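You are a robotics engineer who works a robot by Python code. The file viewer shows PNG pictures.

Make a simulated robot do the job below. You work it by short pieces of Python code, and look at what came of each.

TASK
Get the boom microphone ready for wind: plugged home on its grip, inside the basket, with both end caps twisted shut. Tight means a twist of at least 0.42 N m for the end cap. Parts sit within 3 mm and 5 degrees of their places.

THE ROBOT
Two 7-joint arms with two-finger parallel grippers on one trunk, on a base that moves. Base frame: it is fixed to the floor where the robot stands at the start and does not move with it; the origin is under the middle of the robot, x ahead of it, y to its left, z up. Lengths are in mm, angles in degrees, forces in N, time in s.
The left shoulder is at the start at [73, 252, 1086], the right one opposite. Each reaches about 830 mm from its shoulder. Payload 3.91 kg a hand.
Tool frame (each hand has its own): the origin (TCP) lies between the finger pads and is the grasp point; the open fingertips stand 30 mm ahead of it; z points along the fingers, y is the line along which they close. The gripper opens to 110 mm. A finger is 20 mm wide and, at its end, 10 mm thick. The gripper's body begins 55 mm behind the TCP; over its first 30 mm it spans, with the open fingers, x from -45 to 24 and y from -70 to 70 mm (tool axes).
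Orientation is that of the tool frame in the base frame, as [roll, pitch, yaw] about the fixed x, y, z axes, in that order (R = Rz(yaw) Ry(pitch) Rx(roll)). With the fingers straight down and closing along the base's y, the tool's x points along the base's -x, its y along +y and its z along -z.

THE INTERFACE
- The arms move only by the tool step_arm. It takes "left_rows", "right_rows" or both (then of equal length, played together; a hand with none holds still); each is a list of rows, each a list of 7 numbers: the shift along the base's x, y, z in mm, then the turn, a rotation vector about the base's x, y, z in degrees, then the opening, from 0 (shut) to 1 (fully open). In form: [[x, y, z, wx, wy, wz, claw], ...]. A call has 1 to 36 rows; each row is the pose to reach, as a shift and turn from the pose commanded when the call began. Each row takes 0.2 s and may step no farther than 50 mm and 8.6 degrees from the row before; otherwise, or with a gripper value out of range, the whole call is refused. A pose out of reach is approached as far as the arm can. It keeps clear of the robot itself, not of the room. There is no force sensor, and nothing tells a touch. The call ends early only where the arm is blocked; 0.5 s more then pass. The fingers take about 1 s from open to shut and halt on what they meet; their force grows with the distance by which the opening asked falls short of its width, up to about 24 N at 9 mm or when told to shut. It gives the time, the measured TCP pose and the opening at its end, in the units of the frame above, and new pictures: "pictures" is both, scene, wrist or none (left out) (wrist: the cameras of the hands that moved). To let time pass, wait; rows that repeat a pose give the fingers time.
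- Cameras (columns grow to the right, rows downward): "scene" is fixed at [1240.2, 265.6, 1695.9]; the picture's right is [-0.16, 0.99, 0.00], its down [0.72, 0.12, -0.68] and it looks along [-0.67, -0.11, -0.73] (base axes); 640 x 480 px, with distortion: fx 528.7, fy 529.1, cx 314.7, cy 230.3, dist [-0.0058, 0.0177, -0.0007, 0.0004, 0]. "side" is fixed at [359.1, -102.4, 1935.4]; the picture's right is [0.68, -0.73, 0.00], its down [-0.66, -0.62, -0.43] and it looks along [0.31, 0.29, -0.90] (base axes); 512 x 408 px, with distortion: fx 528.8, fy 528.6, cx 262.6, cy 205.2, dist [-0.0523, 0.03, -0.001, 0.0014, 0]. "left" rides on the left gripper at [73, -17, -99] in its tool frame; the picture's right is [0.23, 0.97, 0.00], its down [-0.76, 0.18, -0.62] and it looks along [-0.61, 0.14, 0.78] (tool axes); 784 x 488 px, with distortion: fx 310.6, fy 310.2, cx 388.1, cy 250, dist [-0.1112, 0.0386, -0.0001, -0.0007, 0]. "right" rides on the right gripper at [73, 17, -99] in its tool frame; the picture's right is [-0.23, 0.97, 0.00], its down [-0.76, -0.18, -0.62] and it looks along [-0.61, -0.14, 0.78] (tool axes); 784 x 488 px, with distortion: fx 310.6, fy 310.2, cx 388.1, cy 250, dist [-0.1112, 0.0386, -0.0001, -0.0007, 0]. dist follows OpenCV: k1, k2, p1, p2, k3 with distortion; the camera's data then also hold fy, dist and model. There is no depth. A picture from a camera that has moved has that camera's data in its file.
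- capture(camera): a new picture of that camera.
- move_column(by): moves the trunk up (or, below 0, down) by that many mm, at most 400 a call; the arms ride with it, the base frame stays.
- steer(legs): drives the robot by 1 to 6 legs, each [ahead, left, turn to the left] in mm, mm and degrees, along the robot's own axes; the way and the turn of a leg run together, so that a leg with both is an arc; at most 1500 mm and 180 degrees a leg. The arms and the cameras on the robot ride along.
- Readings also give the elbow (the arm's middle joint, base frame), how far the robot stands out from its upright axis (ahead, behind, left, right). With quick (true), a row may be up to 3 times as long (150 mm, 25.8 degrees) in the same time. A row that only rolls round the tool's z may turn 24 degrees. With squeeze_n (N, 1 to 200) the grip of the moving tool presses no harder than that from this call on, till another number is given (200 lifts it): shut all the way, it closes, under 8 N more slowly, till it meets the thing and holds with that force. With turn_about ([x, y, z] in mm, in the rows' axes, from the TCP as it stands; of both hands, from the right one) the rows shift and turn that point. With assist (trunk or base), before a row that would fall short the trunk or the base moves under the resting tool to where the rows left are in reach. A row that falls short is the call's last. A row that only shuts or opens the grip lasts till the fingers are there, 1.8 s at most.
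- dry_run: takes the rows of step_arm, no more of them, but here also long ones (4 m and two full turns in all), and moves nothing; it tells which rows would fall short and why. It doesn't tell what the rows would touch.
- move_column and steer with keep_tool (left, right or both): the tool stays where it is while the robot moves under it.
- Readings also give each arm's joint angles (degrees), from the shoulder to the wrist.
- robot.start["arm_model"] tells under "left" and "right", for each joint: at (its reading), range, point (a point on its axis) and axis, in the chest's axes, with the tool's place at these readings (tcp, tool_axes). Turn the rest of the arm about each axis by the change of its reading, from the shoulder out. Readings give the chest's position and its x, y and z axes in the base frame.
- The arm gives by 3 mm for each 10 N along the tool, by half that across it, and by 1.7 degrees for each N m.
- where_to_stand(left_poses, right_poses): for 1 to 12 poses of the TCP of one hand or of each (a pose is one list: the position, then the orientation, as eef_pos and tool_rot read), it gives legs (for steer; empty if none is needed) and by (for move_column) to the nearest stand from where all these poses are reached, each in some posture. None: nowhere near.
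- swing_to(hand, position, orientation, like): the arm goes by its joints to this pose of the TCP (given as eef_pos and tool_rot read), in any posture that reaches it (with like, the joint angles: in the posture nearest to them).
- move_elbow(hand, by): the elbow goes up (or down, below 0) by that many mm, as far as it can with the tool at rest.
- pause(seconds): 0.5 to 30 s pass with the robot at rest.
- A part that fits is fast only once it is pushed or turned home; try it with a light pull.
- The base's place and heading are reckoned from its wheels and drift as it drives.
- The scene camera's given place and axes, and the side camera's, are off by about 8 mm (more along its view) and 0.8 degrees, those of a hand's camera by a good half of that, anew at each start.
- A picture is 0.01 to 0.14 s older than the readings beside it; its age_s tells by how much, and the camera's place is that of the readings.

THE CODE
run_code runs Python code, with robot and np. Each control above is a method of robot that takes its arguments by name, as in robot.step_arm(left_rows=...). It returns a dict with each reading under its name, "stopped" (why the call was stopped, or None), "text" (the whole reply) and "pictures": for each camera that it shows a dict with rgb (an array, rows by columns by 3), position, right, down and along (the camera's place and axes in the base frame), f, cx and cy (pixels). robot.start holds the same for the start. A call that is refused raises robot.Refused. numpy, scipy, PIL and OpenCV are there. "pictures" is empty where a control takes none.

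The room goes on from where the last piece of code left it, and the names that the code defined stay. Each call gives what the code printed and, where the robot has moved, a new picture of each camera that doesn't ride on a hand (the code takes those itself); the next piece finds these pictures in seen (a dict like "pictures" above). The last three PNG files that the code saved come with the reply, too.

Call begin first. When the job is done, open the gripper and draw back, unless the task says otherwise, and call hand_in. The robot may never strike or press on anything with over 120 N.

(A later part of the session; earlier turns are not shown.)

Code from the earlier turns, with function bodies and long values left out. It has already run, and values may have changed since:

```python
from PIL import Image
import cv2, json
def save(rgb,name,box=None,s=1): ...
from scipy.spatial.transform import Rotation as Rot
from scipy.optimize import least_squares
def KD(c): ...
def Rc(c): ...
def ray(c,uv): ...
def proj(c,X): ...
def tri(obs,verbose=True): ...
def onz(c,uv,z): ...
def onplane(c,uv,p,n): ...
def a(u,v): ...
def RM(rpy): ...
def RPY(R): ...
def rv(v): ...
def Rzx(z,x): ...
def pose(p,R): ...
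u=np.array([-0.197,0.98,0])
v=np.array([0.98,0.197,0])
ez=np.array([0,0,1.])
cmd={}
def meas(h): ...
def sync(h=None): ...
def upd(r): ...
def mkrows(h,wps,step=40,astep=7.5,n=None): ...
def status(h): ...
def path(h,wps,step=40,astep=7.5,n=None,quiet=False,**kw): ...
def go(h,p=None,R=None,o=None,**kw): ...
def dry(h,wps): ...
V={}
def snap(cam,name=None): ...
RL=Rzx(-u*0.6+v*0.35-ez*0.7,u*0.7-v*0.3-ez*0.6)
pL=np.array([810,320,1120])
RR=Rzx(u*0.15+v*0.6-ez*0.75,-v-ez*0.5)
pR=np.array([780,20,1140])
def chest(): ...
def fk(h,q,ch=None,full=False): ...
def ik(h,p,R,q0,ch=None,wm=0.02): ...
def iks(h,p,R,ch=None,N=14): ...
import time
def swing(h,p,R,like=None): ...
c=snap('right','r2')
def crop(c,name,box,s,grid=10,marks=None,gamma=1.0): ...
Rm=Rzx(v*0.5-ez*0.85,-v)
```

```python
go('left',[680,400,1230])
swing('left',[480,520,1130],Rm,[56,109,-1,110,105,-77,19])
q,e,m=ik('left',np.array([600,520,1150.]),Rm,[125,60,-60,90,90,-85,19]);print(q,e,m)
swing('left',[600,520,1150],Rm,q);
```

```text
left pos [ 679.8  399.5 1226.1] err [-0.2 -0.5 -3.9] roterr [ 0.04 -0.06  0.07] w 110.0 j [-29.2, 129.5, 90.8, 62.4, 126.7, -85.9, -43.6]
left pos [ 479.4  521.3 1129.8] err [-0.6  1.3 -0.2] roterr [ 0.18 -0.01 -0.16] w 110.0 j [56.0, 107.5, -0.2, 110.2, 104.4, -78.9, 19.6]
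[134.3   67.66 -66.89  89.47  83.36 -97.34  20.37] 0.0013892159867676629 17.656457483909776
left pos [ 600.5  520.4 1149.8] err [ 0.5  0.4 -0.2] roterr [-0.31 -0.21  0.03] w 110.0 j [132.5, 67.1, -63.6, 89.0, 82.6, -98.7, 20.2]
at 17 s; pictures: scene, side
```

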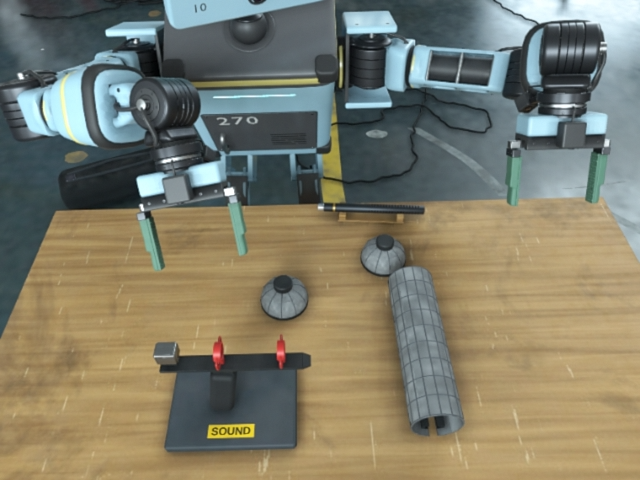

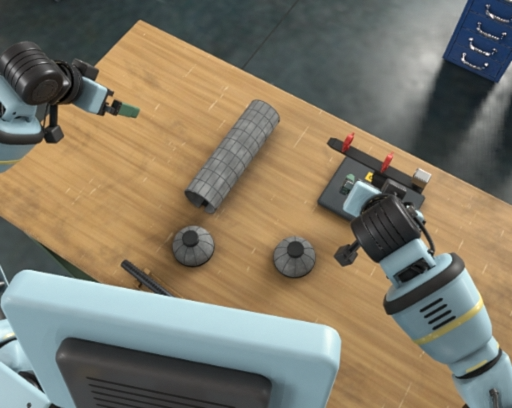

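```python
def ok(h,wps):
    r=robot.dry_run(**{h+'_rows':mkrows(h,wps)})
    if 'every row is in reach' in r['text']: return True
    print('DRY:',r['text'][:260]); return False
def sgo(h,p=None,R=None,o=None,**kw):
    p=cmd[h][0] if p is None else p; R=cmd[h][1] if R is None else R
    if not ok(h,[(p,R,o)]): return False
    r=go(h,p,R,o,**kw); return not r['stopped']
def Rt(yaw,tv=0,tu=0):
    # tool down, x along -v turned by yaw about z; then leaned by tv toward v and tu toward u
    return rv(v*tu)@rv(-u*tv)@rv(ez*yaw)@Rzx(-ez,-v)
print(Rt(0,20,0)[:,2],Rt(0,0,20)[:,2],Rt(-90)[:,0])
Lviews=[([600,520,1060],Rt(0,5)),([560,450,1050],Rt(-45,5)),([600,450,1060],Rt(-90,5)),([640,400,1100],Rt(-90,10,10)),([600,330,1080],Rt(-130,10)),([540,400,1020],Rt(-90,0,0)),([560,330,1060],Rt(-45,5,0)),([580,330,1060],Rt(0,0,0)),([620,300,1060],Rt(45,5,0)),([650,260,1070],Rt(90,10,0)),([680,480,1020],Rt(30,10,0))]
for i,(p,R) in enumerate(Lviews):
    if sgo('left',p,R):
        robot.pause(seconds=0.5); snap('left','cl%d'%i)
def sheet(names,fn,cols=3,s=0.6):
    ims=[cv2.resize(np.asarray(V[n]['rgb']).astype(np.uint8),None,fx=s,fy=s,interpolation=cv2.INTER_AREA) for n in names]
    for im,n in zip(ims,names): cv2.putText(im,n,(5,im.shape[0]-8),0,0.6,(255,255,0),2)
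    while len(ims)%cols: ims.append(ims[0]*0)
    Image.fromarray(np.vstack([np.hstack(ims[i:i+cols]) for i in range(0,len(ims),cols)])).save(fn)
sheet([n for n in V if n.startswith('cl')],'a.png')
```

```text
[ 0.34  0.07 -0.94] [-0.07  0.34 -0.94] [-0.2   0.98  0.  ]
left pos [ 598.4  520.  1060.9] err [-1.6  0.   0.9] roterr [-0.16  0.27 -0.07] w 110.0 j [126.8, 59.7, -68.6, 77.0, 85.4, -111.9, 16.9]
left pos [ 558.3  449.8 1049.1] err [-1.7 -0.2 -0.9] roterr [ 0.07 -0.01 -0.25] w 110.0 j [122.5, 65.3, -65.9, 98.3, 91.7, -111.1, -11.9]
left pos [ 600.8  452.2 1061. ] err [0.8 2.2 1. ] roterr [ 0.2   0.04 -0.07] w 110.0 j [127.0, 58.7, -72.2, 88.0, 90.2, -109.5, -60.3]
left pos [ 639.9  402.1 1099.7] err [-0.1  2.1 -0.3] roterr [0.06 0.21 0.27] w 110.0 j [139.5, 48.8, -86.3, 87.1, 87.6, -107.3, -54.2]
left pos [ 600.3  331.  1078.7] err [ 0.3  1.  -1.3] roterr [ 0.12 -0.19  0.19] w 110.0 j [136.9, 53.0, -82.1, 102.5, 96.8, -102.1, -79.0]
left pos [ 541.2  399.8 1019.6] err [ 1.2 -0.2 -0.4] roterr [-0.04 -0.31  0.13] w 110.0 j [132.4, 66.1, -85.6, 106.7, 99.4, -103.3, -47.7]
left pos [ 560.8  330.3 1061.8] err [0.8 0.3 1.8] roterr [ 0.18  0.16 -0.15] w 110.0 j [136.2, 57.3, -83.9, 109.1, 101.1, -102.8, 8.6]
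left pos [ 580.4  330.7 1060.5] err [0.4 0.7 0.5] roterr [-0.18 -0.14  0.43] w 110.0 j [137.5, 53.1, -86.9, 101.1, 104.0, -104.3, 50.8]
left pos [ 619.2  299.7 1060.2] err [-0.8 -0.3  0.2] roterr [-0.17  0.16 -0.07] w 110.0 j [137.8, 46.5, -88.9, 97.4, 100.5, -99.3, 97.1]
left pos [ 650.4  260.1 1069.1] err [ 0.4  0.1 -0.9] roterr [-0.1  -0.02 -0.27] w 110.0 j [140.0, 39.9, -91.4, 95.0, 98.4, -94.5, 145.6]
left pos [ 680.5  480.7 1020. ] err [0.5 0.7 0. ] roterr [-0.23 -0.28 -0.1 ] w 110.0 j [131.9, 51.5, -91.0, 70.9, 91.1, -90.9, 49.7]
at 41 s; pictures: scene, side, a.png
```

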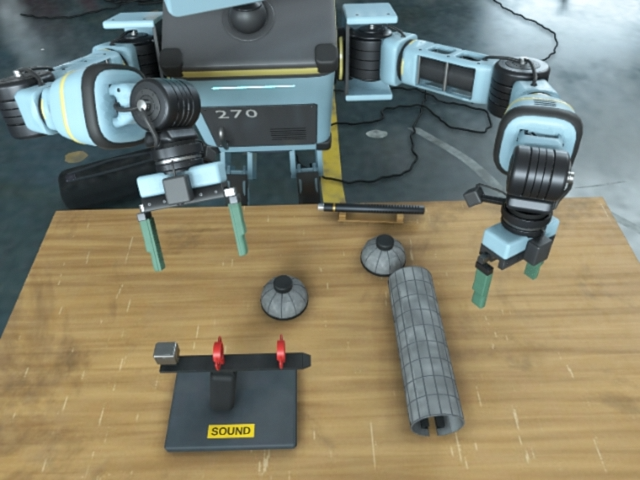

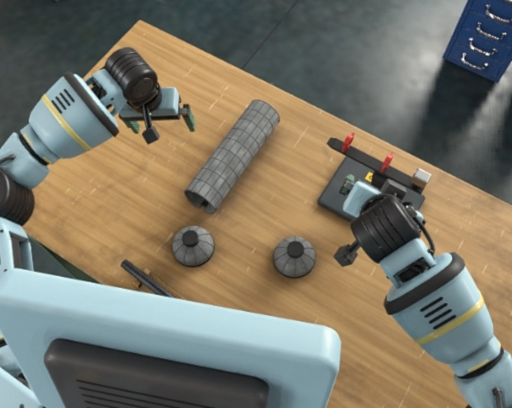

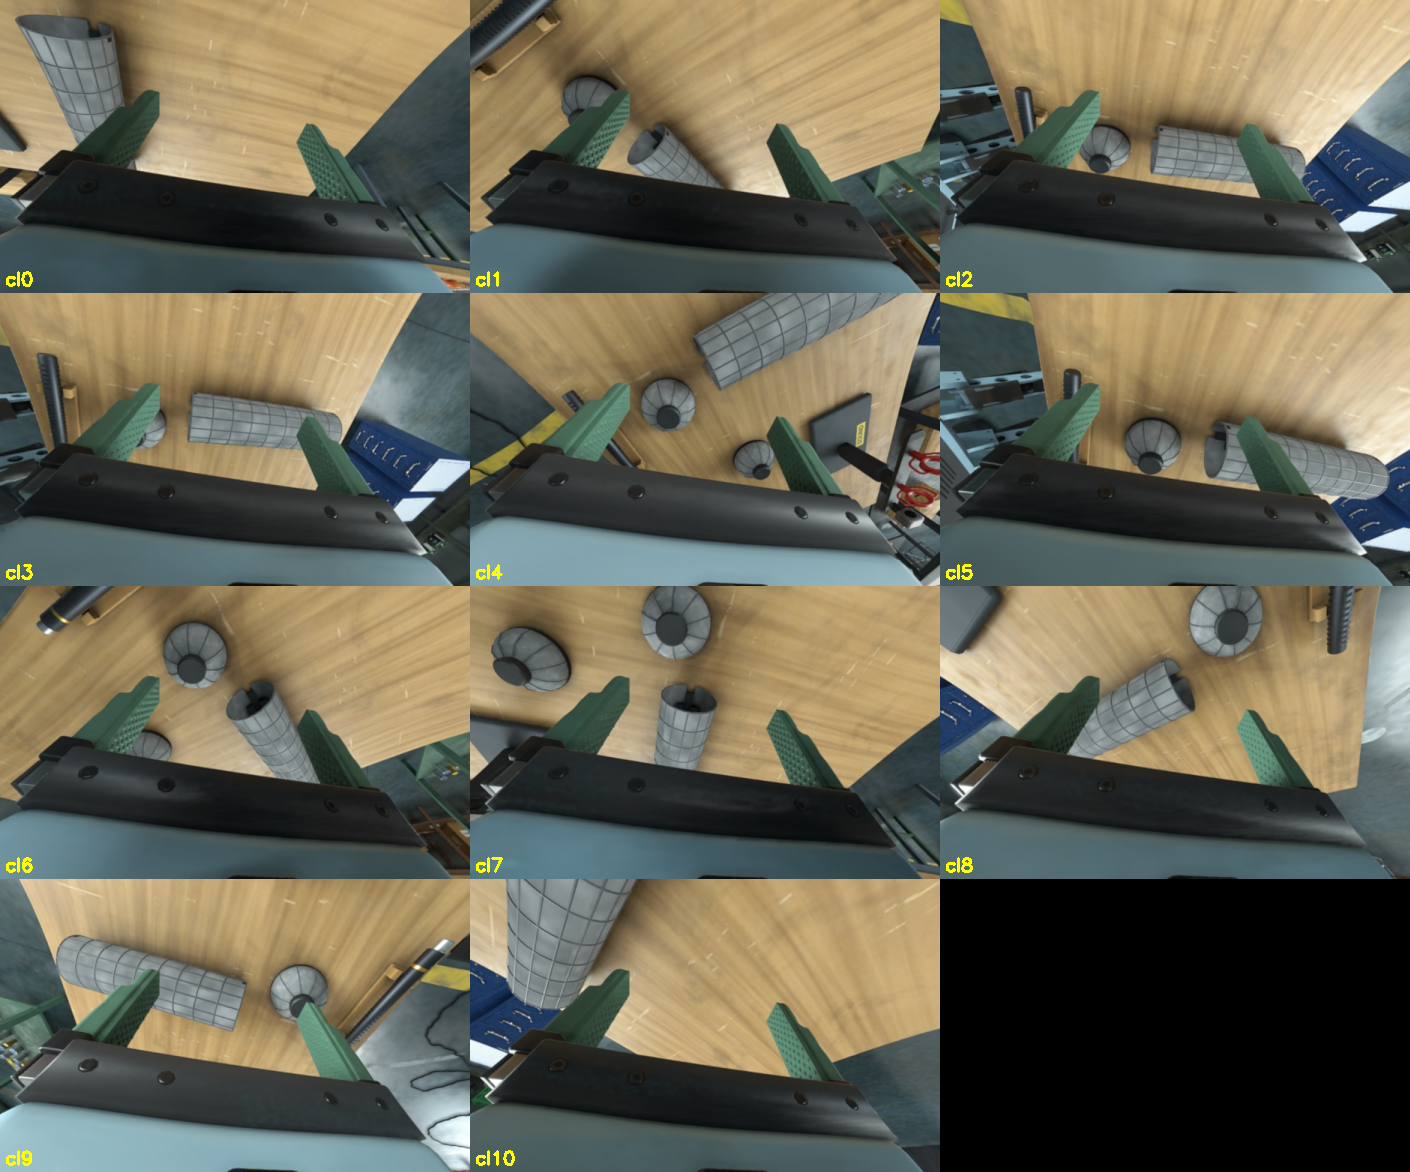

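```python
sgo('left',[620,500,1120],Rt(-45,15))
Rviews=[([680,-50,1110],Rt(0,10)),([660,-100,1050],Rt(0,5)),([640,-80,1040],Rt(45,5)),([660,-50,1050],Rt(90,5)),([680,30,1060],Rt(90,10,-5)),([640,20,1080],Rt(130,10)),([640,80,1060],Rt(45,5)),([640,100,1060],Rt(0,5)),([660,80,1060],Rt(-45,8)),([680,40,1060],Rt(-90,10)),([690,-80,1010],Rt(-30,15))]
for i,(p,R) in enumerate(Rviews):
    if sgo('right',p,R):
        robot.pause(seconds=0.5); snap('right','cr%d'%i)
sheet([n for n in V if n.startswith('cr')],'a.png')
```

```text
left pos [ 621.4  499.3 1120. ] err [ 1.4 -0.7  0. ] roterr [ 0.06  0.13 -0.18] w 110.0 j [143.7, 59.7, -88.4, 79.4, 92.6, -99.8, -24.8]
right pos [ 680.6  -48.4 1107.9] err [ 0.6  1.6 -2.1] roterr [-0.08 -0.12  0.12] w 109.9 j [138.7, 25.4, -80.8, 92.2, 98.6, -102.4, 68.0]
right pos [ 660.4  -96.3 1047.7] err [ 0.4  3.7 -2.3] roterr [ 0.14 -0.18  0.14] w 109.9 j [132.4, 35.2, -82.3, 104.3, 99.0, -99.9, 69.9]
right pos [ 639.6  -76.9 1038.7] err [-0.4  3.1 -1.3] roterr [ 0.02 -0.09 -0.18] w 109.9 j [129.1, 32.5, -80.2, 106.9, 97.4, -100.6, 30.3]
right pos [ 659.3  -50.  1049.1] err [-0.7  0.  -0.9] roterr [ 0.08  0.12 -0.07] w 109.9 j [127.1, 26.7, -78.3, 98.7, 94.8, -102.4, -17.4]
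right pos [ 679.6   30.2 1059.7] err [-0.4  0.2 -0.3] roterr [-0.31  0.03 -0.27] w 109.9 j [132.6, 11.3, -85.1, 83.2, 91.4, -100.9, -19.0]
right pos [ 641.1   20.2 1081.4] err [1.1 0.2 1.4] roterr [-0.05 -0.08 -0.03] w 109.9 j [133.3, 15.7, -80.2, 93.5, 94.8, -100.7, -51.8]
right pos [ 640.4   81.2 1058.8] err [ 0.4  1.2 -1.2] roterr [0.19 0.16 0.04] w 109.9 j [134.3, 5.5, -85.0, 80.3, 98.9, -97.3, 30.6]
right pos [ 641.2  101.1 1059.4] err [ 1.2  1.1 -0.6] roterr [0.08 0.12 0.04] w 109.9 j [134.5, 1.7, -85.5, 75.3, 98.9, -97.1, 74.3]
right pos [ 660.    81.6 1057.9] err [ 0.   1.6 -2.1] roterr [ 0.02 -0.2  -0.27] w 109.9 j [137.1, 5.3, -89.2, 78.2, 98.9, -93.6, 118.1]
right pos [ 679.1   40.1 1060.2] err [-0.9  0.1  0.2] roterr [ 0.28  0.15 -0.07] w 109.9 j [138.1, 12.6, -90.9, 83.7, 98.5, -91.6, 160.9]
right pos [ 691.7  -79.1 1009.6] err [ 1.7  0.9 -0.4] roterr [ 0.11 -0.2   0.14] w 109.9 j [133.2, 34.2, -93.5, 106.1, 88.1, -86.1, 101.5]
at 68 s; pictures: scene, side, a.png
```

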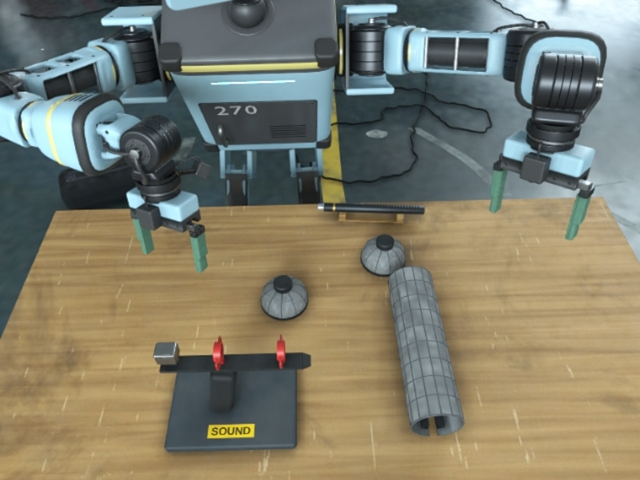

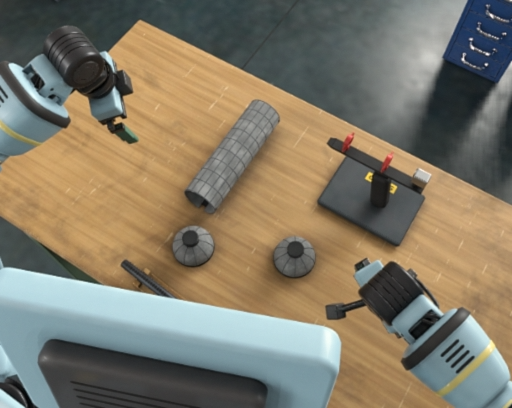

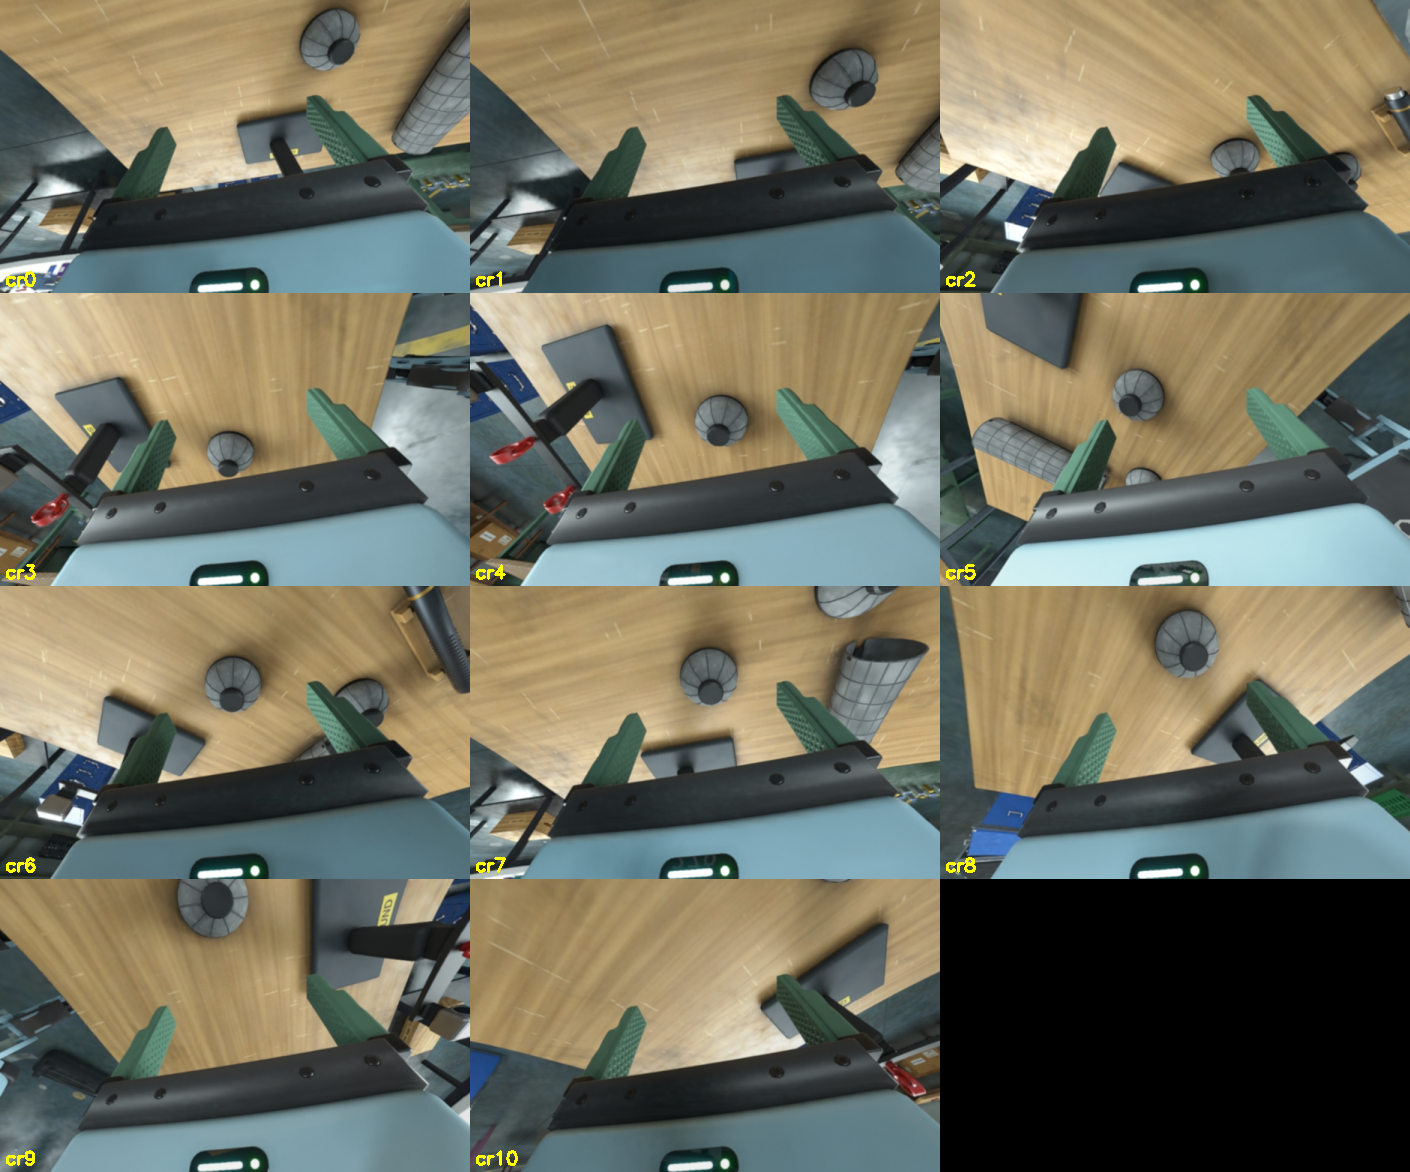

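```python
for n in ['cl0','cl5','cl9','cr0','cr5']:
    c=V[n];p,R=c['tool'];print(n,R.T@(c['position']-p),(Rc(c)@R).round(4).tolist())
X0,X1,Y0,Y1=280,1120,-480,860
ZT=875.
gx,gy=np.meshgrid(np.arange(X0,X1,1.),np.arange(Y0,Y1,1.),indexing='ij')
def woodmask(c):
    rgb=cv2.GaussianBlur(np.asarray(c['rgb']).astype(np.float32),(0,0),1)
    r,g,b=rgb[...,0],rgb[...,1],rgb[...,2]
    m=((r-b)/(r+1)>0.16)&(r>g*1.04)&(r>70)
    m=cv2.morphologyEx(m.astype(np.uint8),cv2.MORPH_CLOSE,np.ones((5,5),np.uint8))
    m=cv2.erode(m,np.ones((7,7),np.uint8),borderValue=0)
    return m
def ortho(c,z):
    G=np.stack([gx.ravel(),gy.ravel(),np.full(gx.size,z)],1)
    Y=(G-c['position'])@Rc(c).T
    good=(Y[:,2]>30)&(np.hypot(Y[:,0],Y[:,1])<1.9*Y[:,2])
    uv=np.full((len(G),2),-10.,np.float32);uv[good]=proj(c,G[good])
    mx=uv[:,0].reshape(gx.shape);my=uv[:,1].reshape(gx.shape)
    g=np.log(np.asarray(c['rgb']).astype(np.float32).mean(2)+5)
    im=cv2.remap(g,mx,my,cv2.INTER_CUBIC);m=cv2.remap(woodmask(c),mx,my,cv2.INTER_NEAREST)
    d=np.linalg.norm(G-c['position'],axis=1);h=c['position'][2]-z
    res=(d*d/h/c['f']).reshape(gx.shape)
    m=(m>0)&(res<3.2)
    vv=gx*v[0]+gy*v[1]; m&=(vv>445)&(vv<1000)
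    mf=m.astype(np.float32)
    lo=cv2.GaussianBlur(im*mf,(0,0),5)/(cv2.GaussianBlur(mf,(0,0),5)+1e-6)
    hp=cv2.GaussianBlur((im-lo)*mf,(0,0),0.9)
    return hp,m
t=time.time()
names=[n for n in V if n[:2] in('cl','cr')]+['s_scene','s_side','s_left','s_right','l2','r2']
O={n:ortho(V[n],ZT) for n in names};print(time.time()-t)
def show(ns,fn):
    Image.fromarray(np.vstack([np.clip(128+O[n][0]*1500,0,255).astype(np.uint8) for n in ns])).save(fn)
show(['cl3','cr4'],'a.png');show(['s_scene','s_side'],'b.png')
```

```text
cl0 [ 72.23 -17.13 -97.42] [[0.2293, 0.9734, 0.0002], [-0.7602, 0.1792, -0.6245], [-0.6079, 0.1431, 0.781]]
cl5 [ 75.29 -16.79 -98.22] [[0.224, 0.9746, 0.0031], [-0.7624, 0.1772, -0.6224], [-0.6071, 0.1371, 0.7827]]
cl9 [ 72.3  -19.4  -98.81] [[0.2345, 0.9721, -0.001], [-0.7594, 0.1825, -0.6245], [-0.6069, 0.1472, 0.781]]
cr0 [  73.7    16.13 -100.41] [[-0.2269, 0.9739, -0.0008], [-0.7634, -0.1784, -0.6208], [-0.6048, -0.1403, 0.7839]]
cr5 [ 73.07  16.6  -98.86] [[-0.2289, 0.9735, -0.0], [-0.7615, -0.1791, -0.623], [-0.6064, -0.1426, 0.7823]]
15.06002950668335
at 68 s; pictures: a.png, b.png
```

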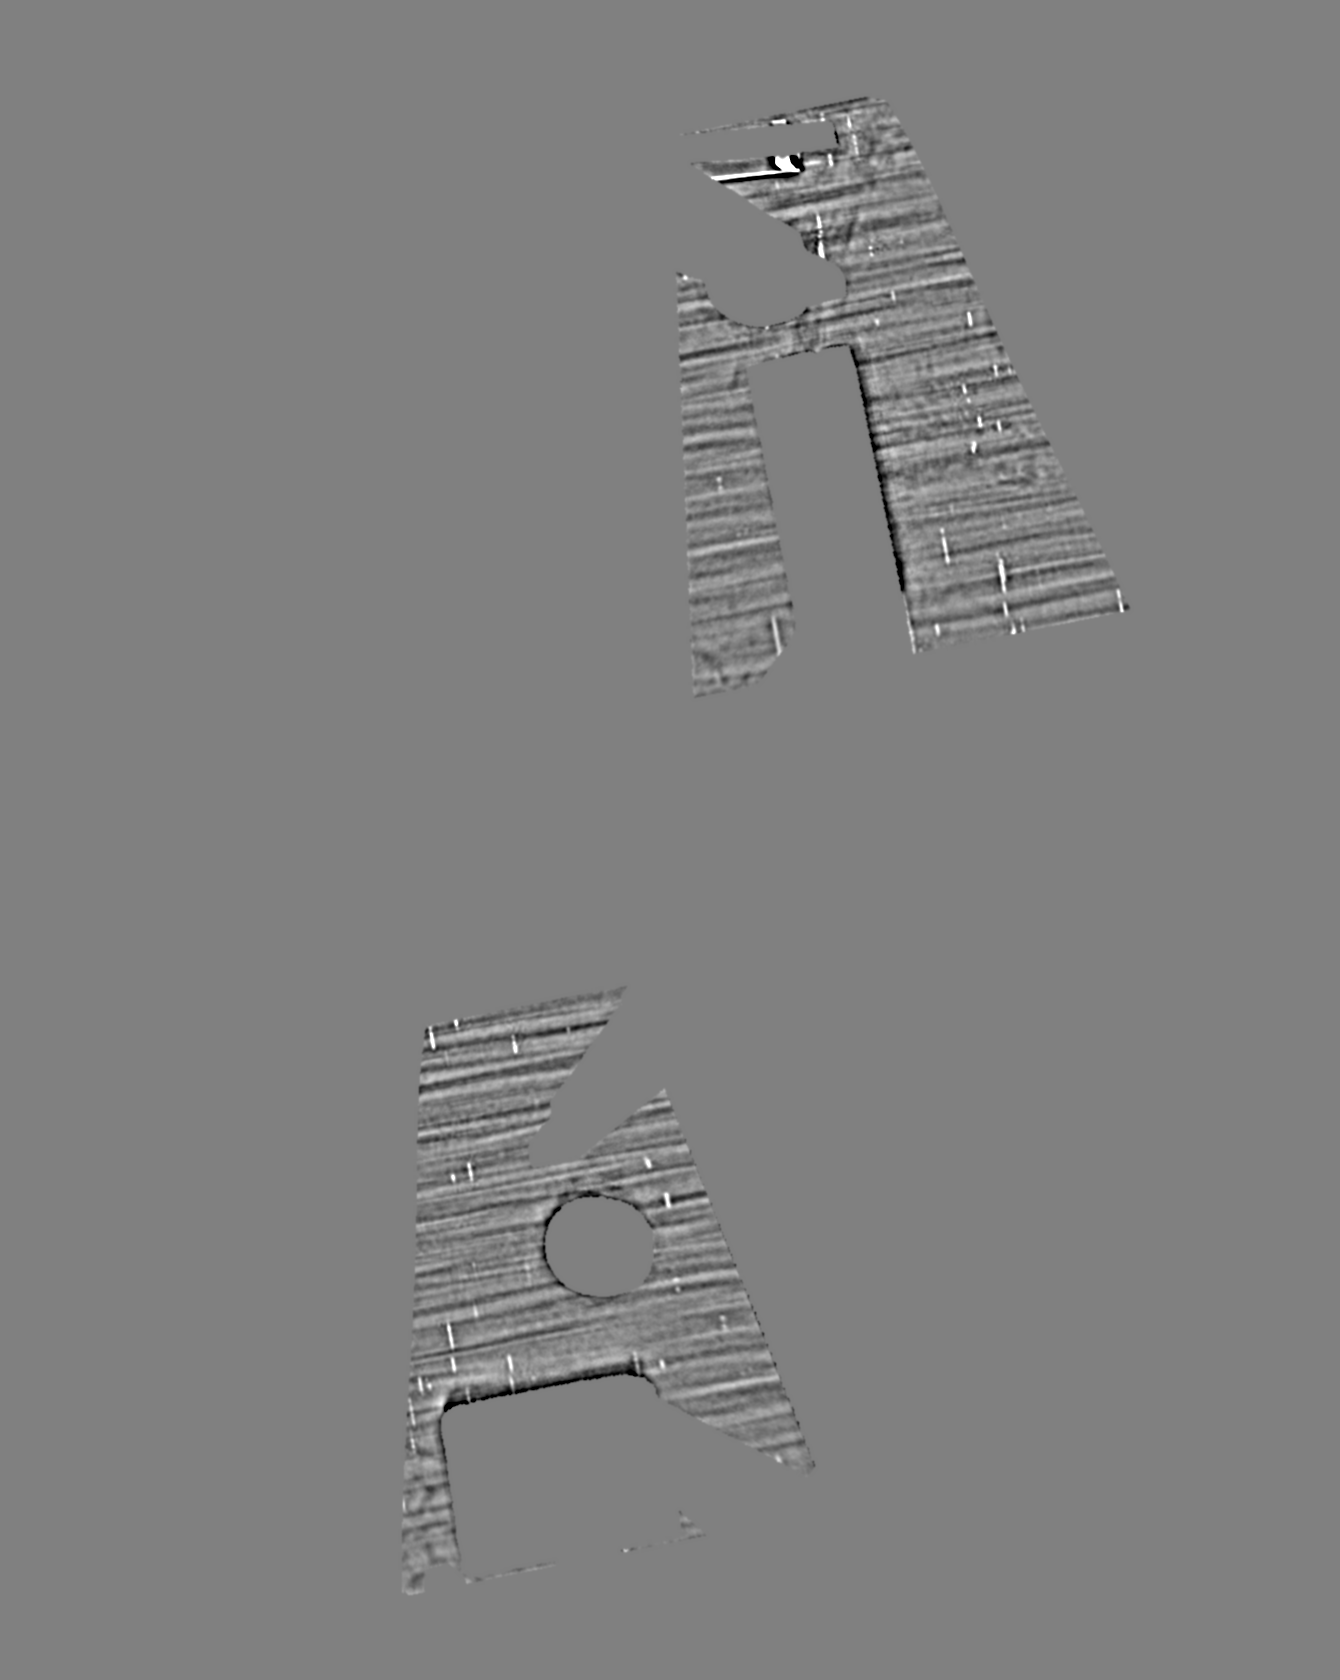

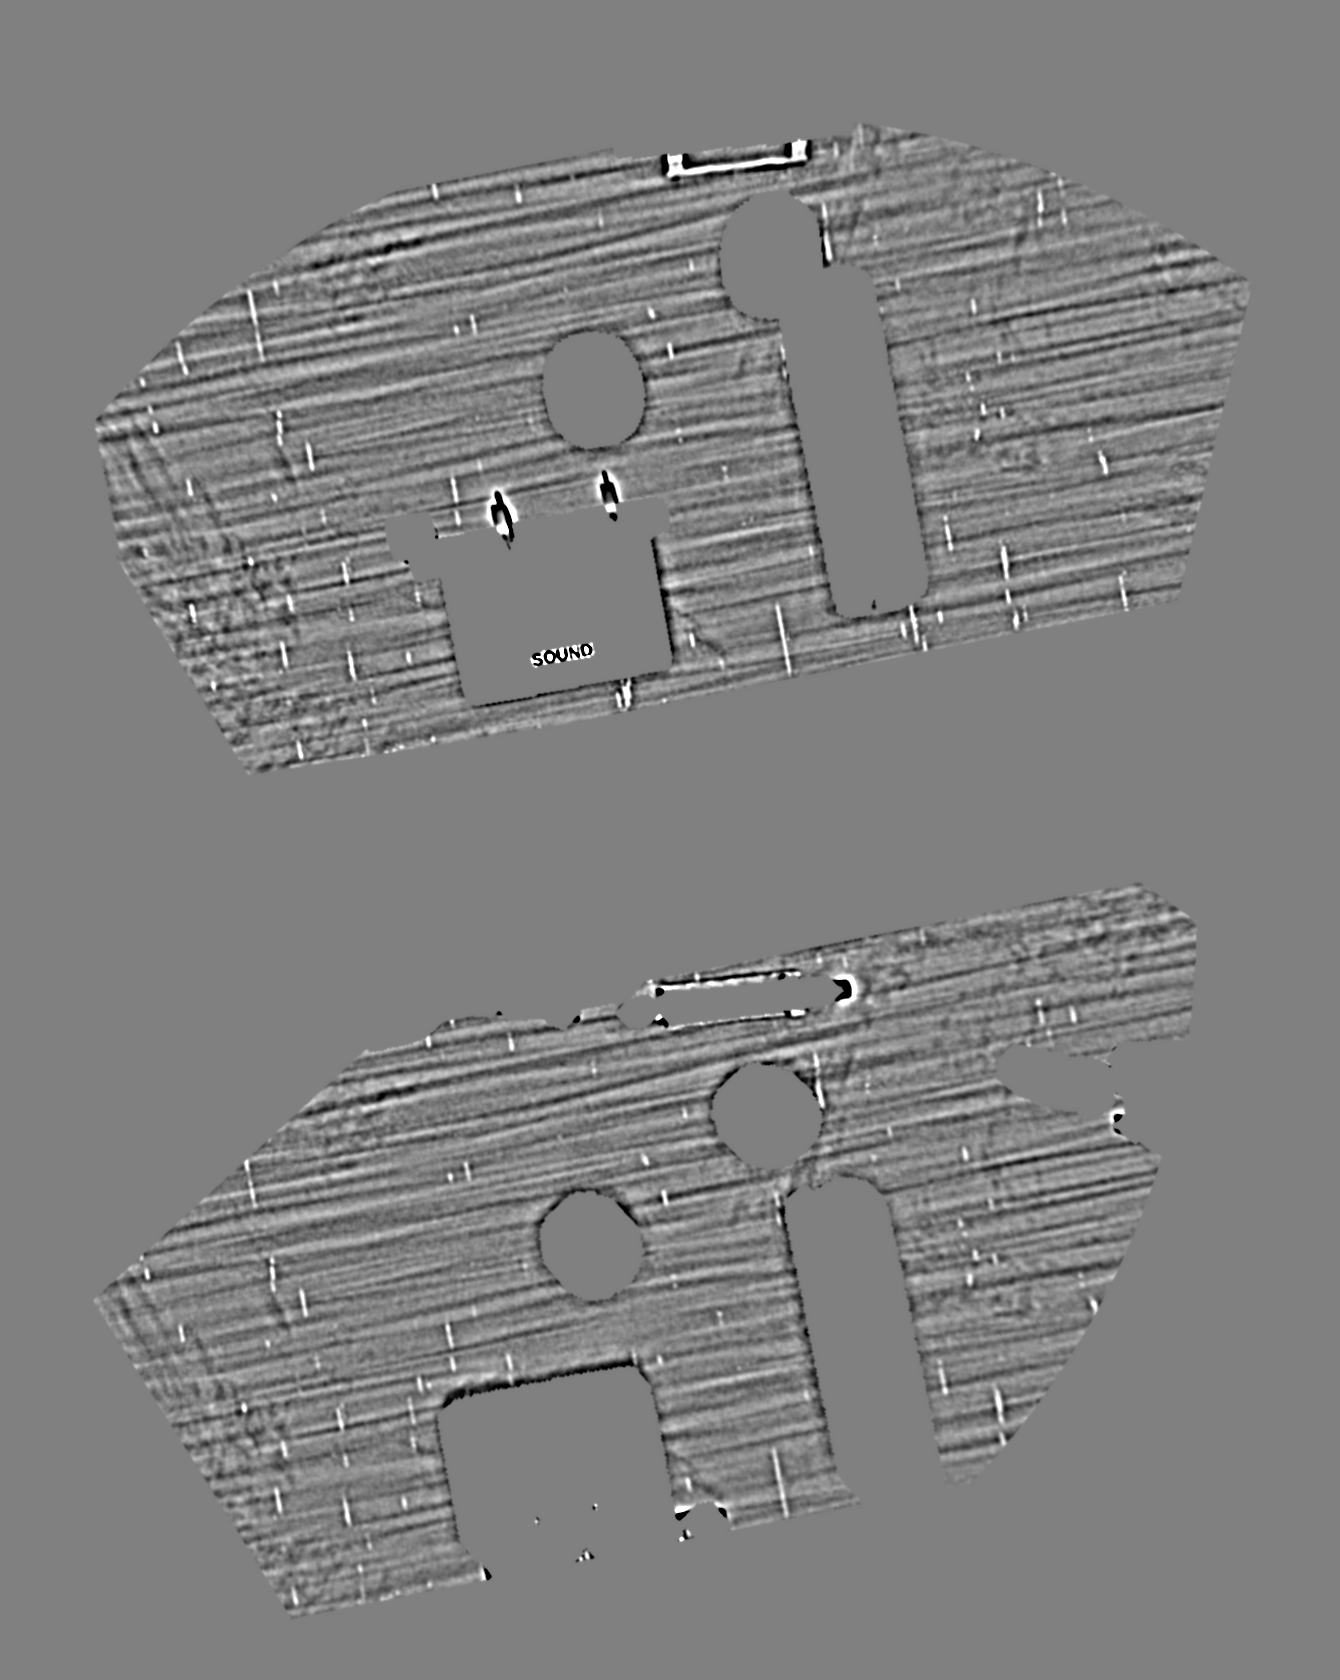

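```python
for i,(p,R) in enumerate(Lviews):
    c=V['cl%d'%i];print(i,R.T@(c['position']-p),Rot.from_matrix((Rc(c)@R)@Rc({'right':[0.2272,0.9739,0],'down':[-0.7608,0.1775,-0.6244],'along':[-0.608,0.142,0.7812]}).T).as_rotvec(degrees=True))
H=13
def keypts(hp,m):
    me=cv2.erode(m.astype(np.uint8),np.ones((2*H+1,2*H+1),np.uint8))
    e=cv2.cornerMinEigenVal(np.clip(hp,-.15,.15).astype(np.float32),15,3)*me
    k=cv2.goodFeaturesToTrack(np.clip(hp,-.15,.15).astype(np.float32),60,0.04,16,mask=me,blockSize=15)
    return [] if k is None else [(int(y),int(x)) for x,y in k[:,0]]
def match(A,B,k,sr,thr=0.75):
    i,j=k;hpA=A[0];hpB,mB=B
    if i-H-sr<0 or j-H-sr<0 or i+H+sr+1>hpB.shape[0] or j+H+sr+1>hpB.shape[1] or not mB[i,j]: return None
    r=cv2.matchTemplate(hpB[i-H-sr:i+H+sr+1,j-H-sr:j+H+sr+1].astype(np.float32),hpA[i-H:i+H+1,j-H:j+H+1].astype(np.float32),cv2.TM_CCOEFF_NORMED)
    a_,b_=np.unravel_index(r.argmax(),r.shape)
    if r[a_,b_]<thr or min(a_,b_)==0 or max(a_,b_)==2*sr: return None
    ii,jj=i+a_-sr,j+b_-sr
    if mB[ii-H:ii+H+1,jj-H:jj+H+1].mean()<0.97: return None
    w=r[a_-1:a_+2,b_-1:b_+2]
    g=np.array([w[2,1]-w[0,1],w[1,2]-w[1,0]])/2
    Hh=np.array([[w[2,1]+w[0,1]-2*w[1,1],(w[2,2]+w[0,0]-w[0,2]-w[2,0])/4],[0,w[1,2]+w[1,0]-2*w[1,1]]]);Hh[1,0]=Hh[0,1]
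    if np.linalg.eigvalsh(-Hh)[0]<0.015: return None
    d=-np.linalg.solve(Hh,g)
    if np.abs(d).max()>1: return None
    return ii+d[0],jj+d[1]
def W(ij,z): return np.array([X0+ij[0],Y0+ij[1],z])
def allmatch(cams,O,z,sr):
    M=[]
    for ia,a_ in enumerate(names):
        ks=keypts(*O[a_])
        for b_ in names[ia+1:]:
            A=[];B=[]
            for k in ks:
                q=match(O[a_],O[b_],k,sr)
                if q is not None: A.append(W(k,z));B.append(W(q,z))
            if len(A)>=2:
                M.append((a_,b_,nrm(cams[a_],np.array(A)),nrm(cams[b_],np.array(B))))
    return M
def nrm(c,X):
    Y=(X-c['position'])@Rc(c).T; return Y/Y[:,2:]
t=time.time();M=allmatch(V,O,ZT,20);print(len(M),sum(len(m[2]) for m in M),time.time()-t)
def adj(c,d):
    R=Rc(c); c2=dict(c); c2['position']=c['position']+R.T@d[:3]; R2=rv(d[3:]).T@R
    c2['right'],c2['down'],c2['along']=R2; return c2
def BA(M,x0=None,sp=0.6,sa=0.12):
    camk=['left','right','scene','side']; R0={n:Rc(V[n]) for n in names}
    def cams(x):
        out={}
        for i,n in enumerate(names):
            k=camk.index(V[n]['cam']); d=x[1+6*k:7+6*k]+x[25+6*i:31+6*i]
            out[n]=(V[n]['position']+R0[n].T@d[:3],rv(d[3:]).T@R0[n])
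        return out
    def f(x):
        C=cams(x);z=ZT+x[0];res=[]
        for a_,b_,A,B in M:
            da=A@C[a_][1];db=B@C[b_][1]
            Pa=C[a_][0]+da*((z-C[a_][0][2])/da[:,2:]);Pb=C[b_][0]+db*((z-C[b_][0][2])/db[:,2:])
            res.append((Pa-Pb)[:,:2].ravel())
        r=np.concatenate(res)/0.5
        f.r=r*0.5
        r=np.sign(r)*np.sqrt(2*np.log1p(r*r/2))
        return np.r_[r*0.6,x[1:25]/np.tile([6,6,6,.7,.7,.7],4),x[25:]/np.tile([sp]*3+[sa]*3,len(names))]
    x0=np.zeros(25+6*len(names)) if x0 is None else x0
    s=least_squares(f,x0,max_nfev=25);f(s.x)
    print('z',ZT+s.x[0],'med res',np.median(np.abs(f.r)),'n>2',(np.abs(f.r)>2).mean());print(s.x[1:25].reshape(4,6));print('per view rms',s.x[25:].reshape(-1,6).std(0))
    return s.x
t=time.time();xb=BA(M);print(time.time()-t)
```

```text
0 [ 73.23 -16.55 -98.86] [-0.3   0.    0.07]
1 [ 73.82 -15.56 -97.78] [ 0.02  0.13 -0.13]
2 [ 74.61 -15.05 -98.29] [-0.27 -0.04  0.14]
3 [ 74.72 -15.26 -97.27] [-0.21 -0.06  0.09]
4 [ 75.54 -17.4  -97.57] [-0.2  -0.14  0.15]
5 [ 74.99 -16.34 -97.6 ] [ 0.02 -0.04 -0.1 ]
6 [ 72.27 -15.12 -98.16] [-0.22 -0.09  0.19]
7 [ 71.89 -16.15 -99.4 ] [ 0.04 -0.04  0.17]
8 [ 70.87 -17.57 -98.46] [-0.36  0.1  -0.08]
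9 [ 72.11 -19.34 -98.03] [-0.13 -0.18  0.09]
10 [ 71.38 -17.09 -98.24] [0.07 0.07 0.2 ]
271 5082 5.72467303276062
z 878.8157907035053 med res 0.08894856084637581 n>2 0.0038370720188902006
[[-0.64  2.02  5.9  -0.16  0.03  0.25]
 [-3.73  1.49 -0.79  0.27  0.47  0.4 ]
 [ 3.73 -2.24  2.74 -0.41 -0.49  0.67]
 [-4.54 -3.02  5.51  0.03  0.37  0.61]]
per view rms [0.51 0.43 0.49 0.05 0.06 0.07]
33.92141532897949
at 68 s; pictures: none, as the robot has not moved
```

```python
camk=['left','right','scene','side']
def corrected(xb):
    return {n:adj(V[n],xb[1+6*camk.index(V[n]['cam']):7+6*camk.index(V[n]['cam'])]+xb[25+6*i:31+6*i]) for i,n in enumerate(names)}
C=corrected(xb);zt=ZT+xb[0]
O={n:ortho(C[n],zt) for n in names}
M=allmatch(C,O,zt,4);print(len(M),sum(len(m[2]) for m in M))
xb=BA(M,xb,0.7,0.15)
C=corrected(xb);zt=ZT+xb[0]
EX={k:xb[1+6*i:7+6*i] for i,k in enumerate(camk)}
for i,n in enumerate(names): print(n,Rc(V[n]).T@xb[25+6*i:28+6*i],Rc(V[n]).T@xb[28+6*i:31+6*i])
O={n:ortho(C[n],zt) for n in names}
def build_map(ns):
    acc=np.zeros(gx.shape);ws=np.zeros(gx.shape)
    for n in ns:
        c=C[n];d2=(gx-c['position'][0])**2+(gy-c['position'][1])**2+(zt-c['position'][2])**2
        res=d2/(c['position'][2]-zt)/c['f']
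        m=O[n][1]&(cv2.dilate((np.abs(O[n][0])>0.25).astype(np.uint8),np.ones((15,15),np.uint8))==0)
        w=np.minimum(cv2.distanceTransform(m.astype(np.uint8),cv2.DIST_L2,3),10)/(res+.5)**3
        acc+=w*O[n][0];ws+=w
    return (acc/(ws+1e-9)).astype(np.float32),ws>0
MAP=build_map(names)
Image.fromarray(np.clip(128+MAP[0]*1500,0,255).astype(np.uint8)).save('a.png')
```

```text
271 5072
z 878.7512884039252 med res 0.07973289480725754 n>2 0.0013801261829652998
[[-0.63  1.98  5.92 -0.16  0.03  0.25]
 [-3.74  1.43 -0.75  0.27  0.47  0.39]
 [ 3.71 -2.17  2.75 -0.4  -0.48  0.66]
 [-4.52 -2.95  5.53  0.03  0.36  0.59]]
per view rms [0.53 0.44 0.5  0.05 0.06 0.07]
cl0 [ 1.19 -0.01  0.43] [0.07 0.05 0.  ]
cl1 [-0.12 -0.41 -0.37] [-0.02  0.04  0.12]
cl2 [0.53 0.12 0.13] [-0.01  0.07 -0.1 ]
cl3 [-0.55 -0.04 -0.33] [-0.01  0.01 -0.03]
cl4 [ 0.1   0.05 -0.06] [-0.13  0.03  0.09]
cl5 [ 0.64 -0.47 -0.2 ] [ 0.03 -0.04  0.06]
cl6 [-0.24 -0.26  0.55] [ 0.06 -0.05 -0.24]
cl7 [-0.33  0.21 -1.15] [-0.03  0.06  0.02]
cl8 [-0.62 -0.61 -0.28] [ 0.04  0.01 -0.06]
cl9 [-0.43 -0.8   0.28] [-0.04 -0.01 -0.07]
cl10 [ 0.23  0.5  -0.3 ] [-0.04  0.04  0.02]
cr0 [ 0.43 -0.2  -0.59] [-0.01  0.04 -0.03]
cr1 [ 0.54  0.12 -0.21] [-0.06 -0.05 -0.01]
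cr2 [-0.45  0.21  0.2 ] [-0.05 -0.06  0.  ]
cr3 [ 0.82 -0.16 -0.54] [ 0.01  0.03 -0.07]
cr4 [0.18 0.75 0.49] [-0.1   0.03  0.01]
cr5 [-0.35  0.01 -0.55] [-0.07  0.1   0.04]
cr6 [-0.68  0.11  0.67] [-0.08 -0.05 -0.01]
cr7 [0.54 0.44 0.2 ] [ 0.03 -0.04  0.09]
cr8 [0.9  1.16 0.28] [ 0.09 -0.08  0.  ]
cr9 [-0.97  0.98  0.2 ] [ 0.02  0.07 -0.07]
cr10 [-0.33 -0.15 -0.79] [ 0.03 -0.05  0.03]
s_scene [-0.05  0.04 -0.01] [-0.03 -0.02 -0.01]
s_side [ 0.01  0.09 -0.05] [-0.   -0.   -0.03]
s_left [-0.7  -0.91  0.9 ] [-0.06  0.07  0.06]
s_right [-0.34 -0.67  0.52] [-0.   -0.02  0.01]
l2 [ 0.12 -0.02  0.49] [-0.19 -0.02  0.03]
r2 [-0.06 -0.1   0.1 ] [-0.02  0.02 -0.05]
at 68 s; pictures: a.png
```

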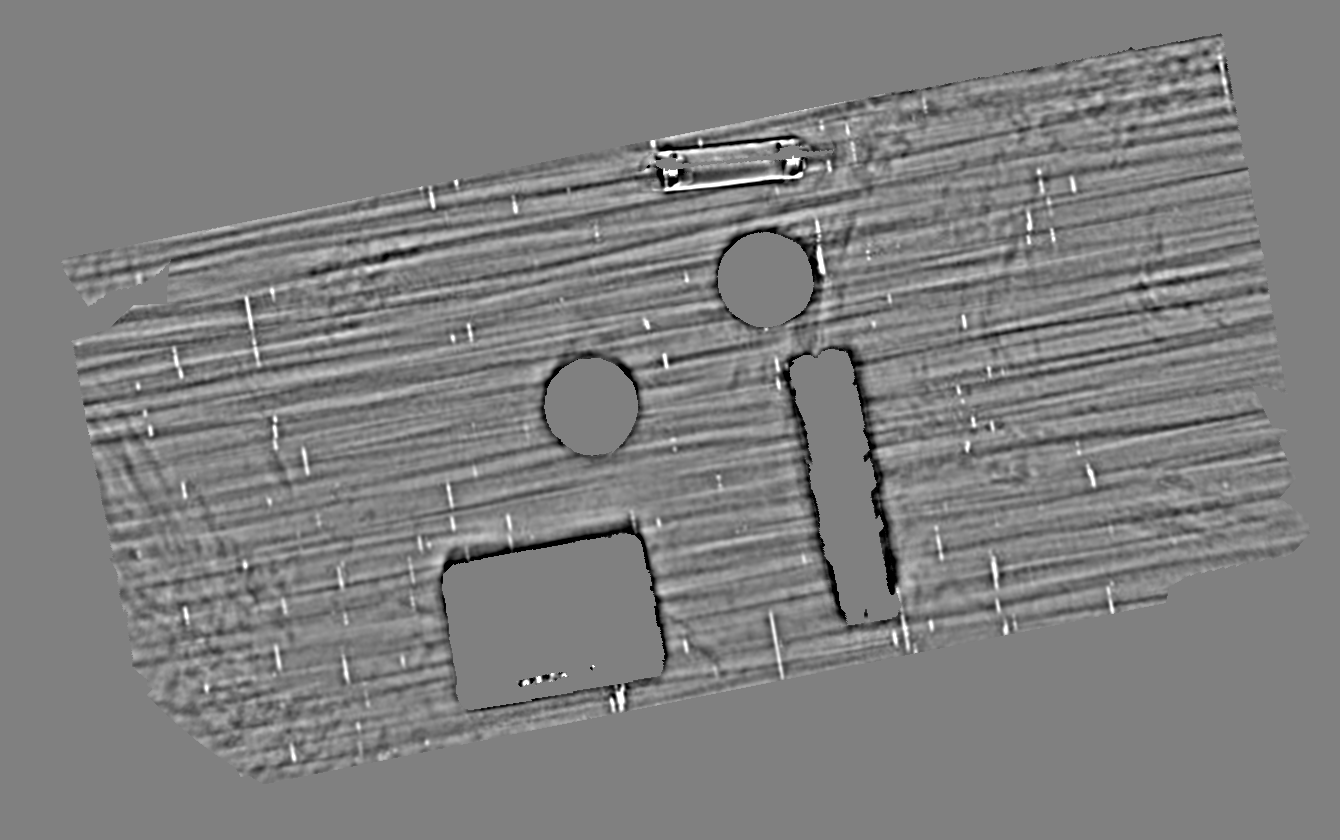

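```python
MT={}
for h in('left','right'):
    ns=[n for n in names if V[n]['cam']==h]
    t_=np.mean([V[n]['tool'][1].T@(C[n]['position']-V[n]['tool'][0]) for n in ns],0)
    R__=Rot.from_matrix([V[n]['tool'][1].T@Rc(C[n]).T for n in ns]).mean().as_matrix()
    MT[h]=(t_,R__);print(h,t_,R__.T, np.std([V[n]['tool'][1].T@(C[n]['position']-V[n]['tool'][0]) for n in ns],0))
def toolof(c):
    t_,Rm_=MT[c['cam']];R=Rc(c).T@Rm_.T;return c['position']-R@t_,R
def camfor(h,p,R):
    c=dict(V['cl0' if h=='left' else 'cr0']);t_,Rm_=MT[h];c['position']=p+R@t_;c['right'],c['down'],c['along']=(R@Rm_).T;return c
OFF=[np.eye(3),np.zeros(3)]   # odometry frame -> table frame
def localize(c0,sr=8,sp=1.5,sa=0.25,verbose=True):
    c=adj(c0,EX[c0['cam']])
    if c0['cam'] in('left','right'):
        c['position']=OFF[0]@c['position']+OFF[1];c['right'],c['down'],c['along']=Rc(c)@OFF[0].T
    base=c;d=np.zeros(6);nm=0;rr=0
    for it,s_ in enumerate([sr,3]):
        o=ortho(c,zt);A=[];B=[]
        me=cv2.erode(o[1].astype(np.uint8),np.ones((2*H+1,2*H+1),np.uint8))
        ks=keypts(*o)
        for k in ks:
            q=match(o,MAP,k,s_,0.7)
            if q is not None: A.append(W(k,zt));B.append(W(q,zt))
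        nm=len(A)
        if nm<3: break
        N=nrm(c,np.array(A));B=np.array(B)
        def f(d):
            c2=adj(base,d);da=N@Rc(c2);Pa=c2['position']+da*((zt-c2['position'][2])/da[:,2:])
            r=(Pa-B)[:,:2].ravel();f.r=r;r=r/0.25
            return np.r_[np.sign(r)*np.sqrt(2*np.log1p(r*r/2)),d[:3]/sp,d[3:]/sa]
        def f0(d):
            f(d);return np.r_[f.r,d[:3]/sp,d[3:]/sa]
        if it==0: d=least_squares(f0,d,loss='soft_l1').x
        d=least_squares(f,d).x;f(d);rr=np.median(np.abs(f.r));c=adj(base,d)
    c['nm']=nm
    if verbose: print('loc',c0['cam'],'n',nm,'res %.2f'%rr,'shift',Rc(base).T@d[:3],Rc(base).T@d[3:])
    return c
def look(cam,name,**kw):
    c=localize(snap(cam,name),**kw);C[name]=c
    if cam in cmd:
        p,R=toolof(c);print('   tool',p,'-cmd',p-cmd[cam][0],Rot.from_matrix(R@cmd[cam][1].T).as_rotvec(degrees=True))
    return c
localize(V['cl3']);localize(V['cr3'])
def crop3(c,X,half,s,name=None,marks=None,gamma=1.0,grid=10):
    uv=proj(c,X)[0];x,y=int(uv[0]),int(uv[1])
    hx,hy=(half,half) if np.isscalar(half) else half
    return crop(c,name,(x-hx,y-hy,x+hx,y+hy),s,grid,marks,gamma)
def tile(ims,fn,cols=2):
    ims=list(ims)
    while len(ims)%cols: ims.append(ims[0]*0)
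    Image.fromarray(np.vstack([np.hstack(ims[i:i+cols]) for i in range(0,len(ims),cols)])).save(fn)
tile([crop3(C[n],[630,345,915],70,4,gamma=0.7,grid=20) for n in ['cl0','cl5','cl6','cl7']],'a.png')
```

```text
left [ 67.69 -16.19 -94.5 ] [[ 0.23  0.97 -0.  ]
 [-0.76  0.17 -0.63]
 [-0.61  0.14  0.78]] [1.3  0.96 0.59]
right [  74.39   12.53 -100.89] [[-0.23  0.97 -0.01]
 [-0.76 -0.18 -0.62]
 [-0.61 -0.13  0.78]] [0.78 0.66 0.71]
loc left n 24 res 0.03 shift [-0.58 -0.06 -0.34] [-0.    0.   -0.04]
loc right n 48 res 0.05 shift [ 0.92 -0.16 -0.53] [ 0.01  0.04 -0.07]
at 68 s; pictures: a.png
```

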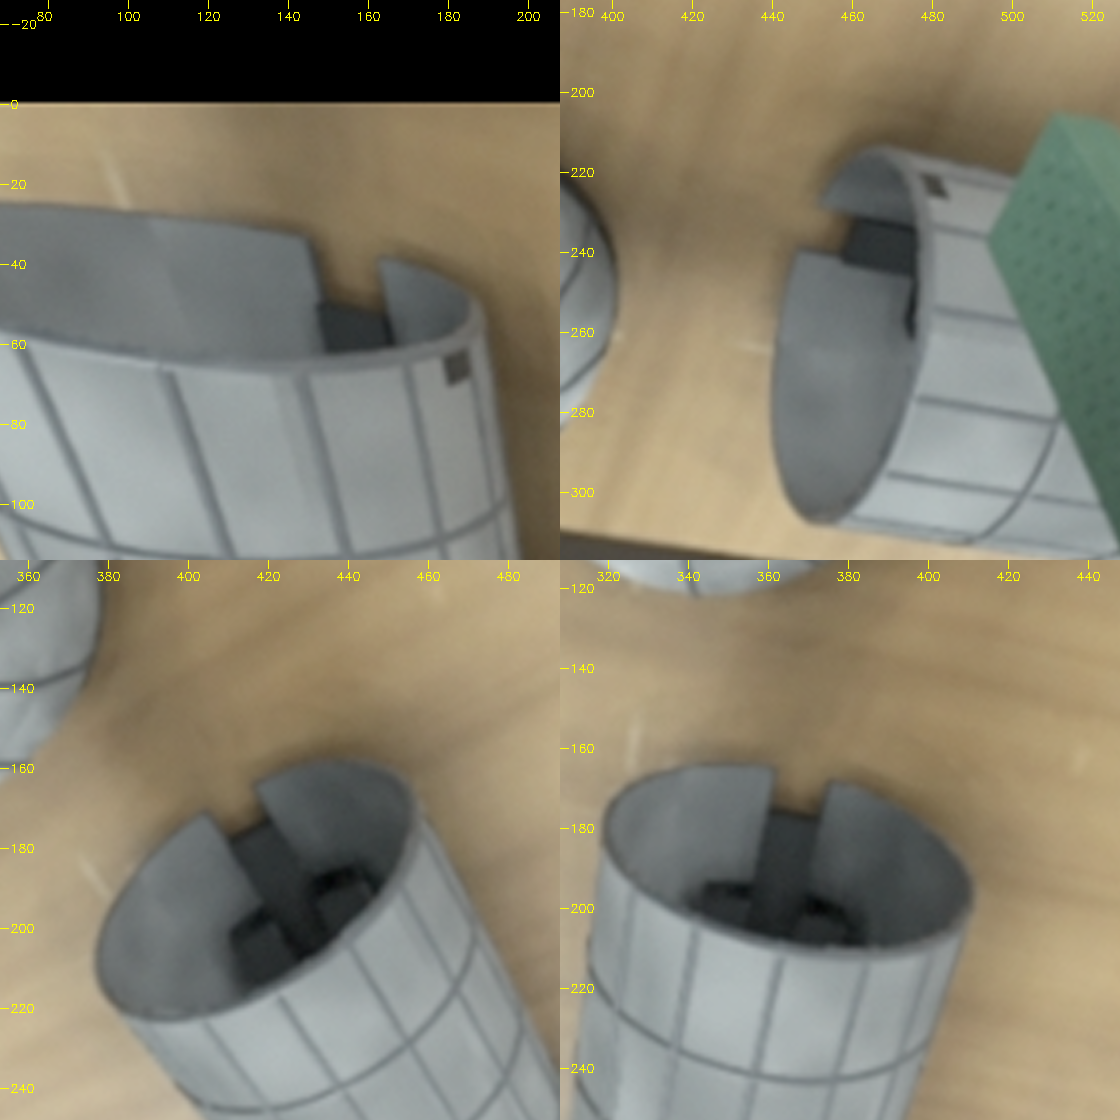

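```python
tile([crop3(C[n],[455,140,908],40,7,gamma=0.7) for n in ['cl6','cl9']]+[crop3(C[n],[430,360,908],40,7,gamma=0.7) for n in ['cl3','cl8']],'a.png')
```

```text
at 68 s; pictures: a.png
```

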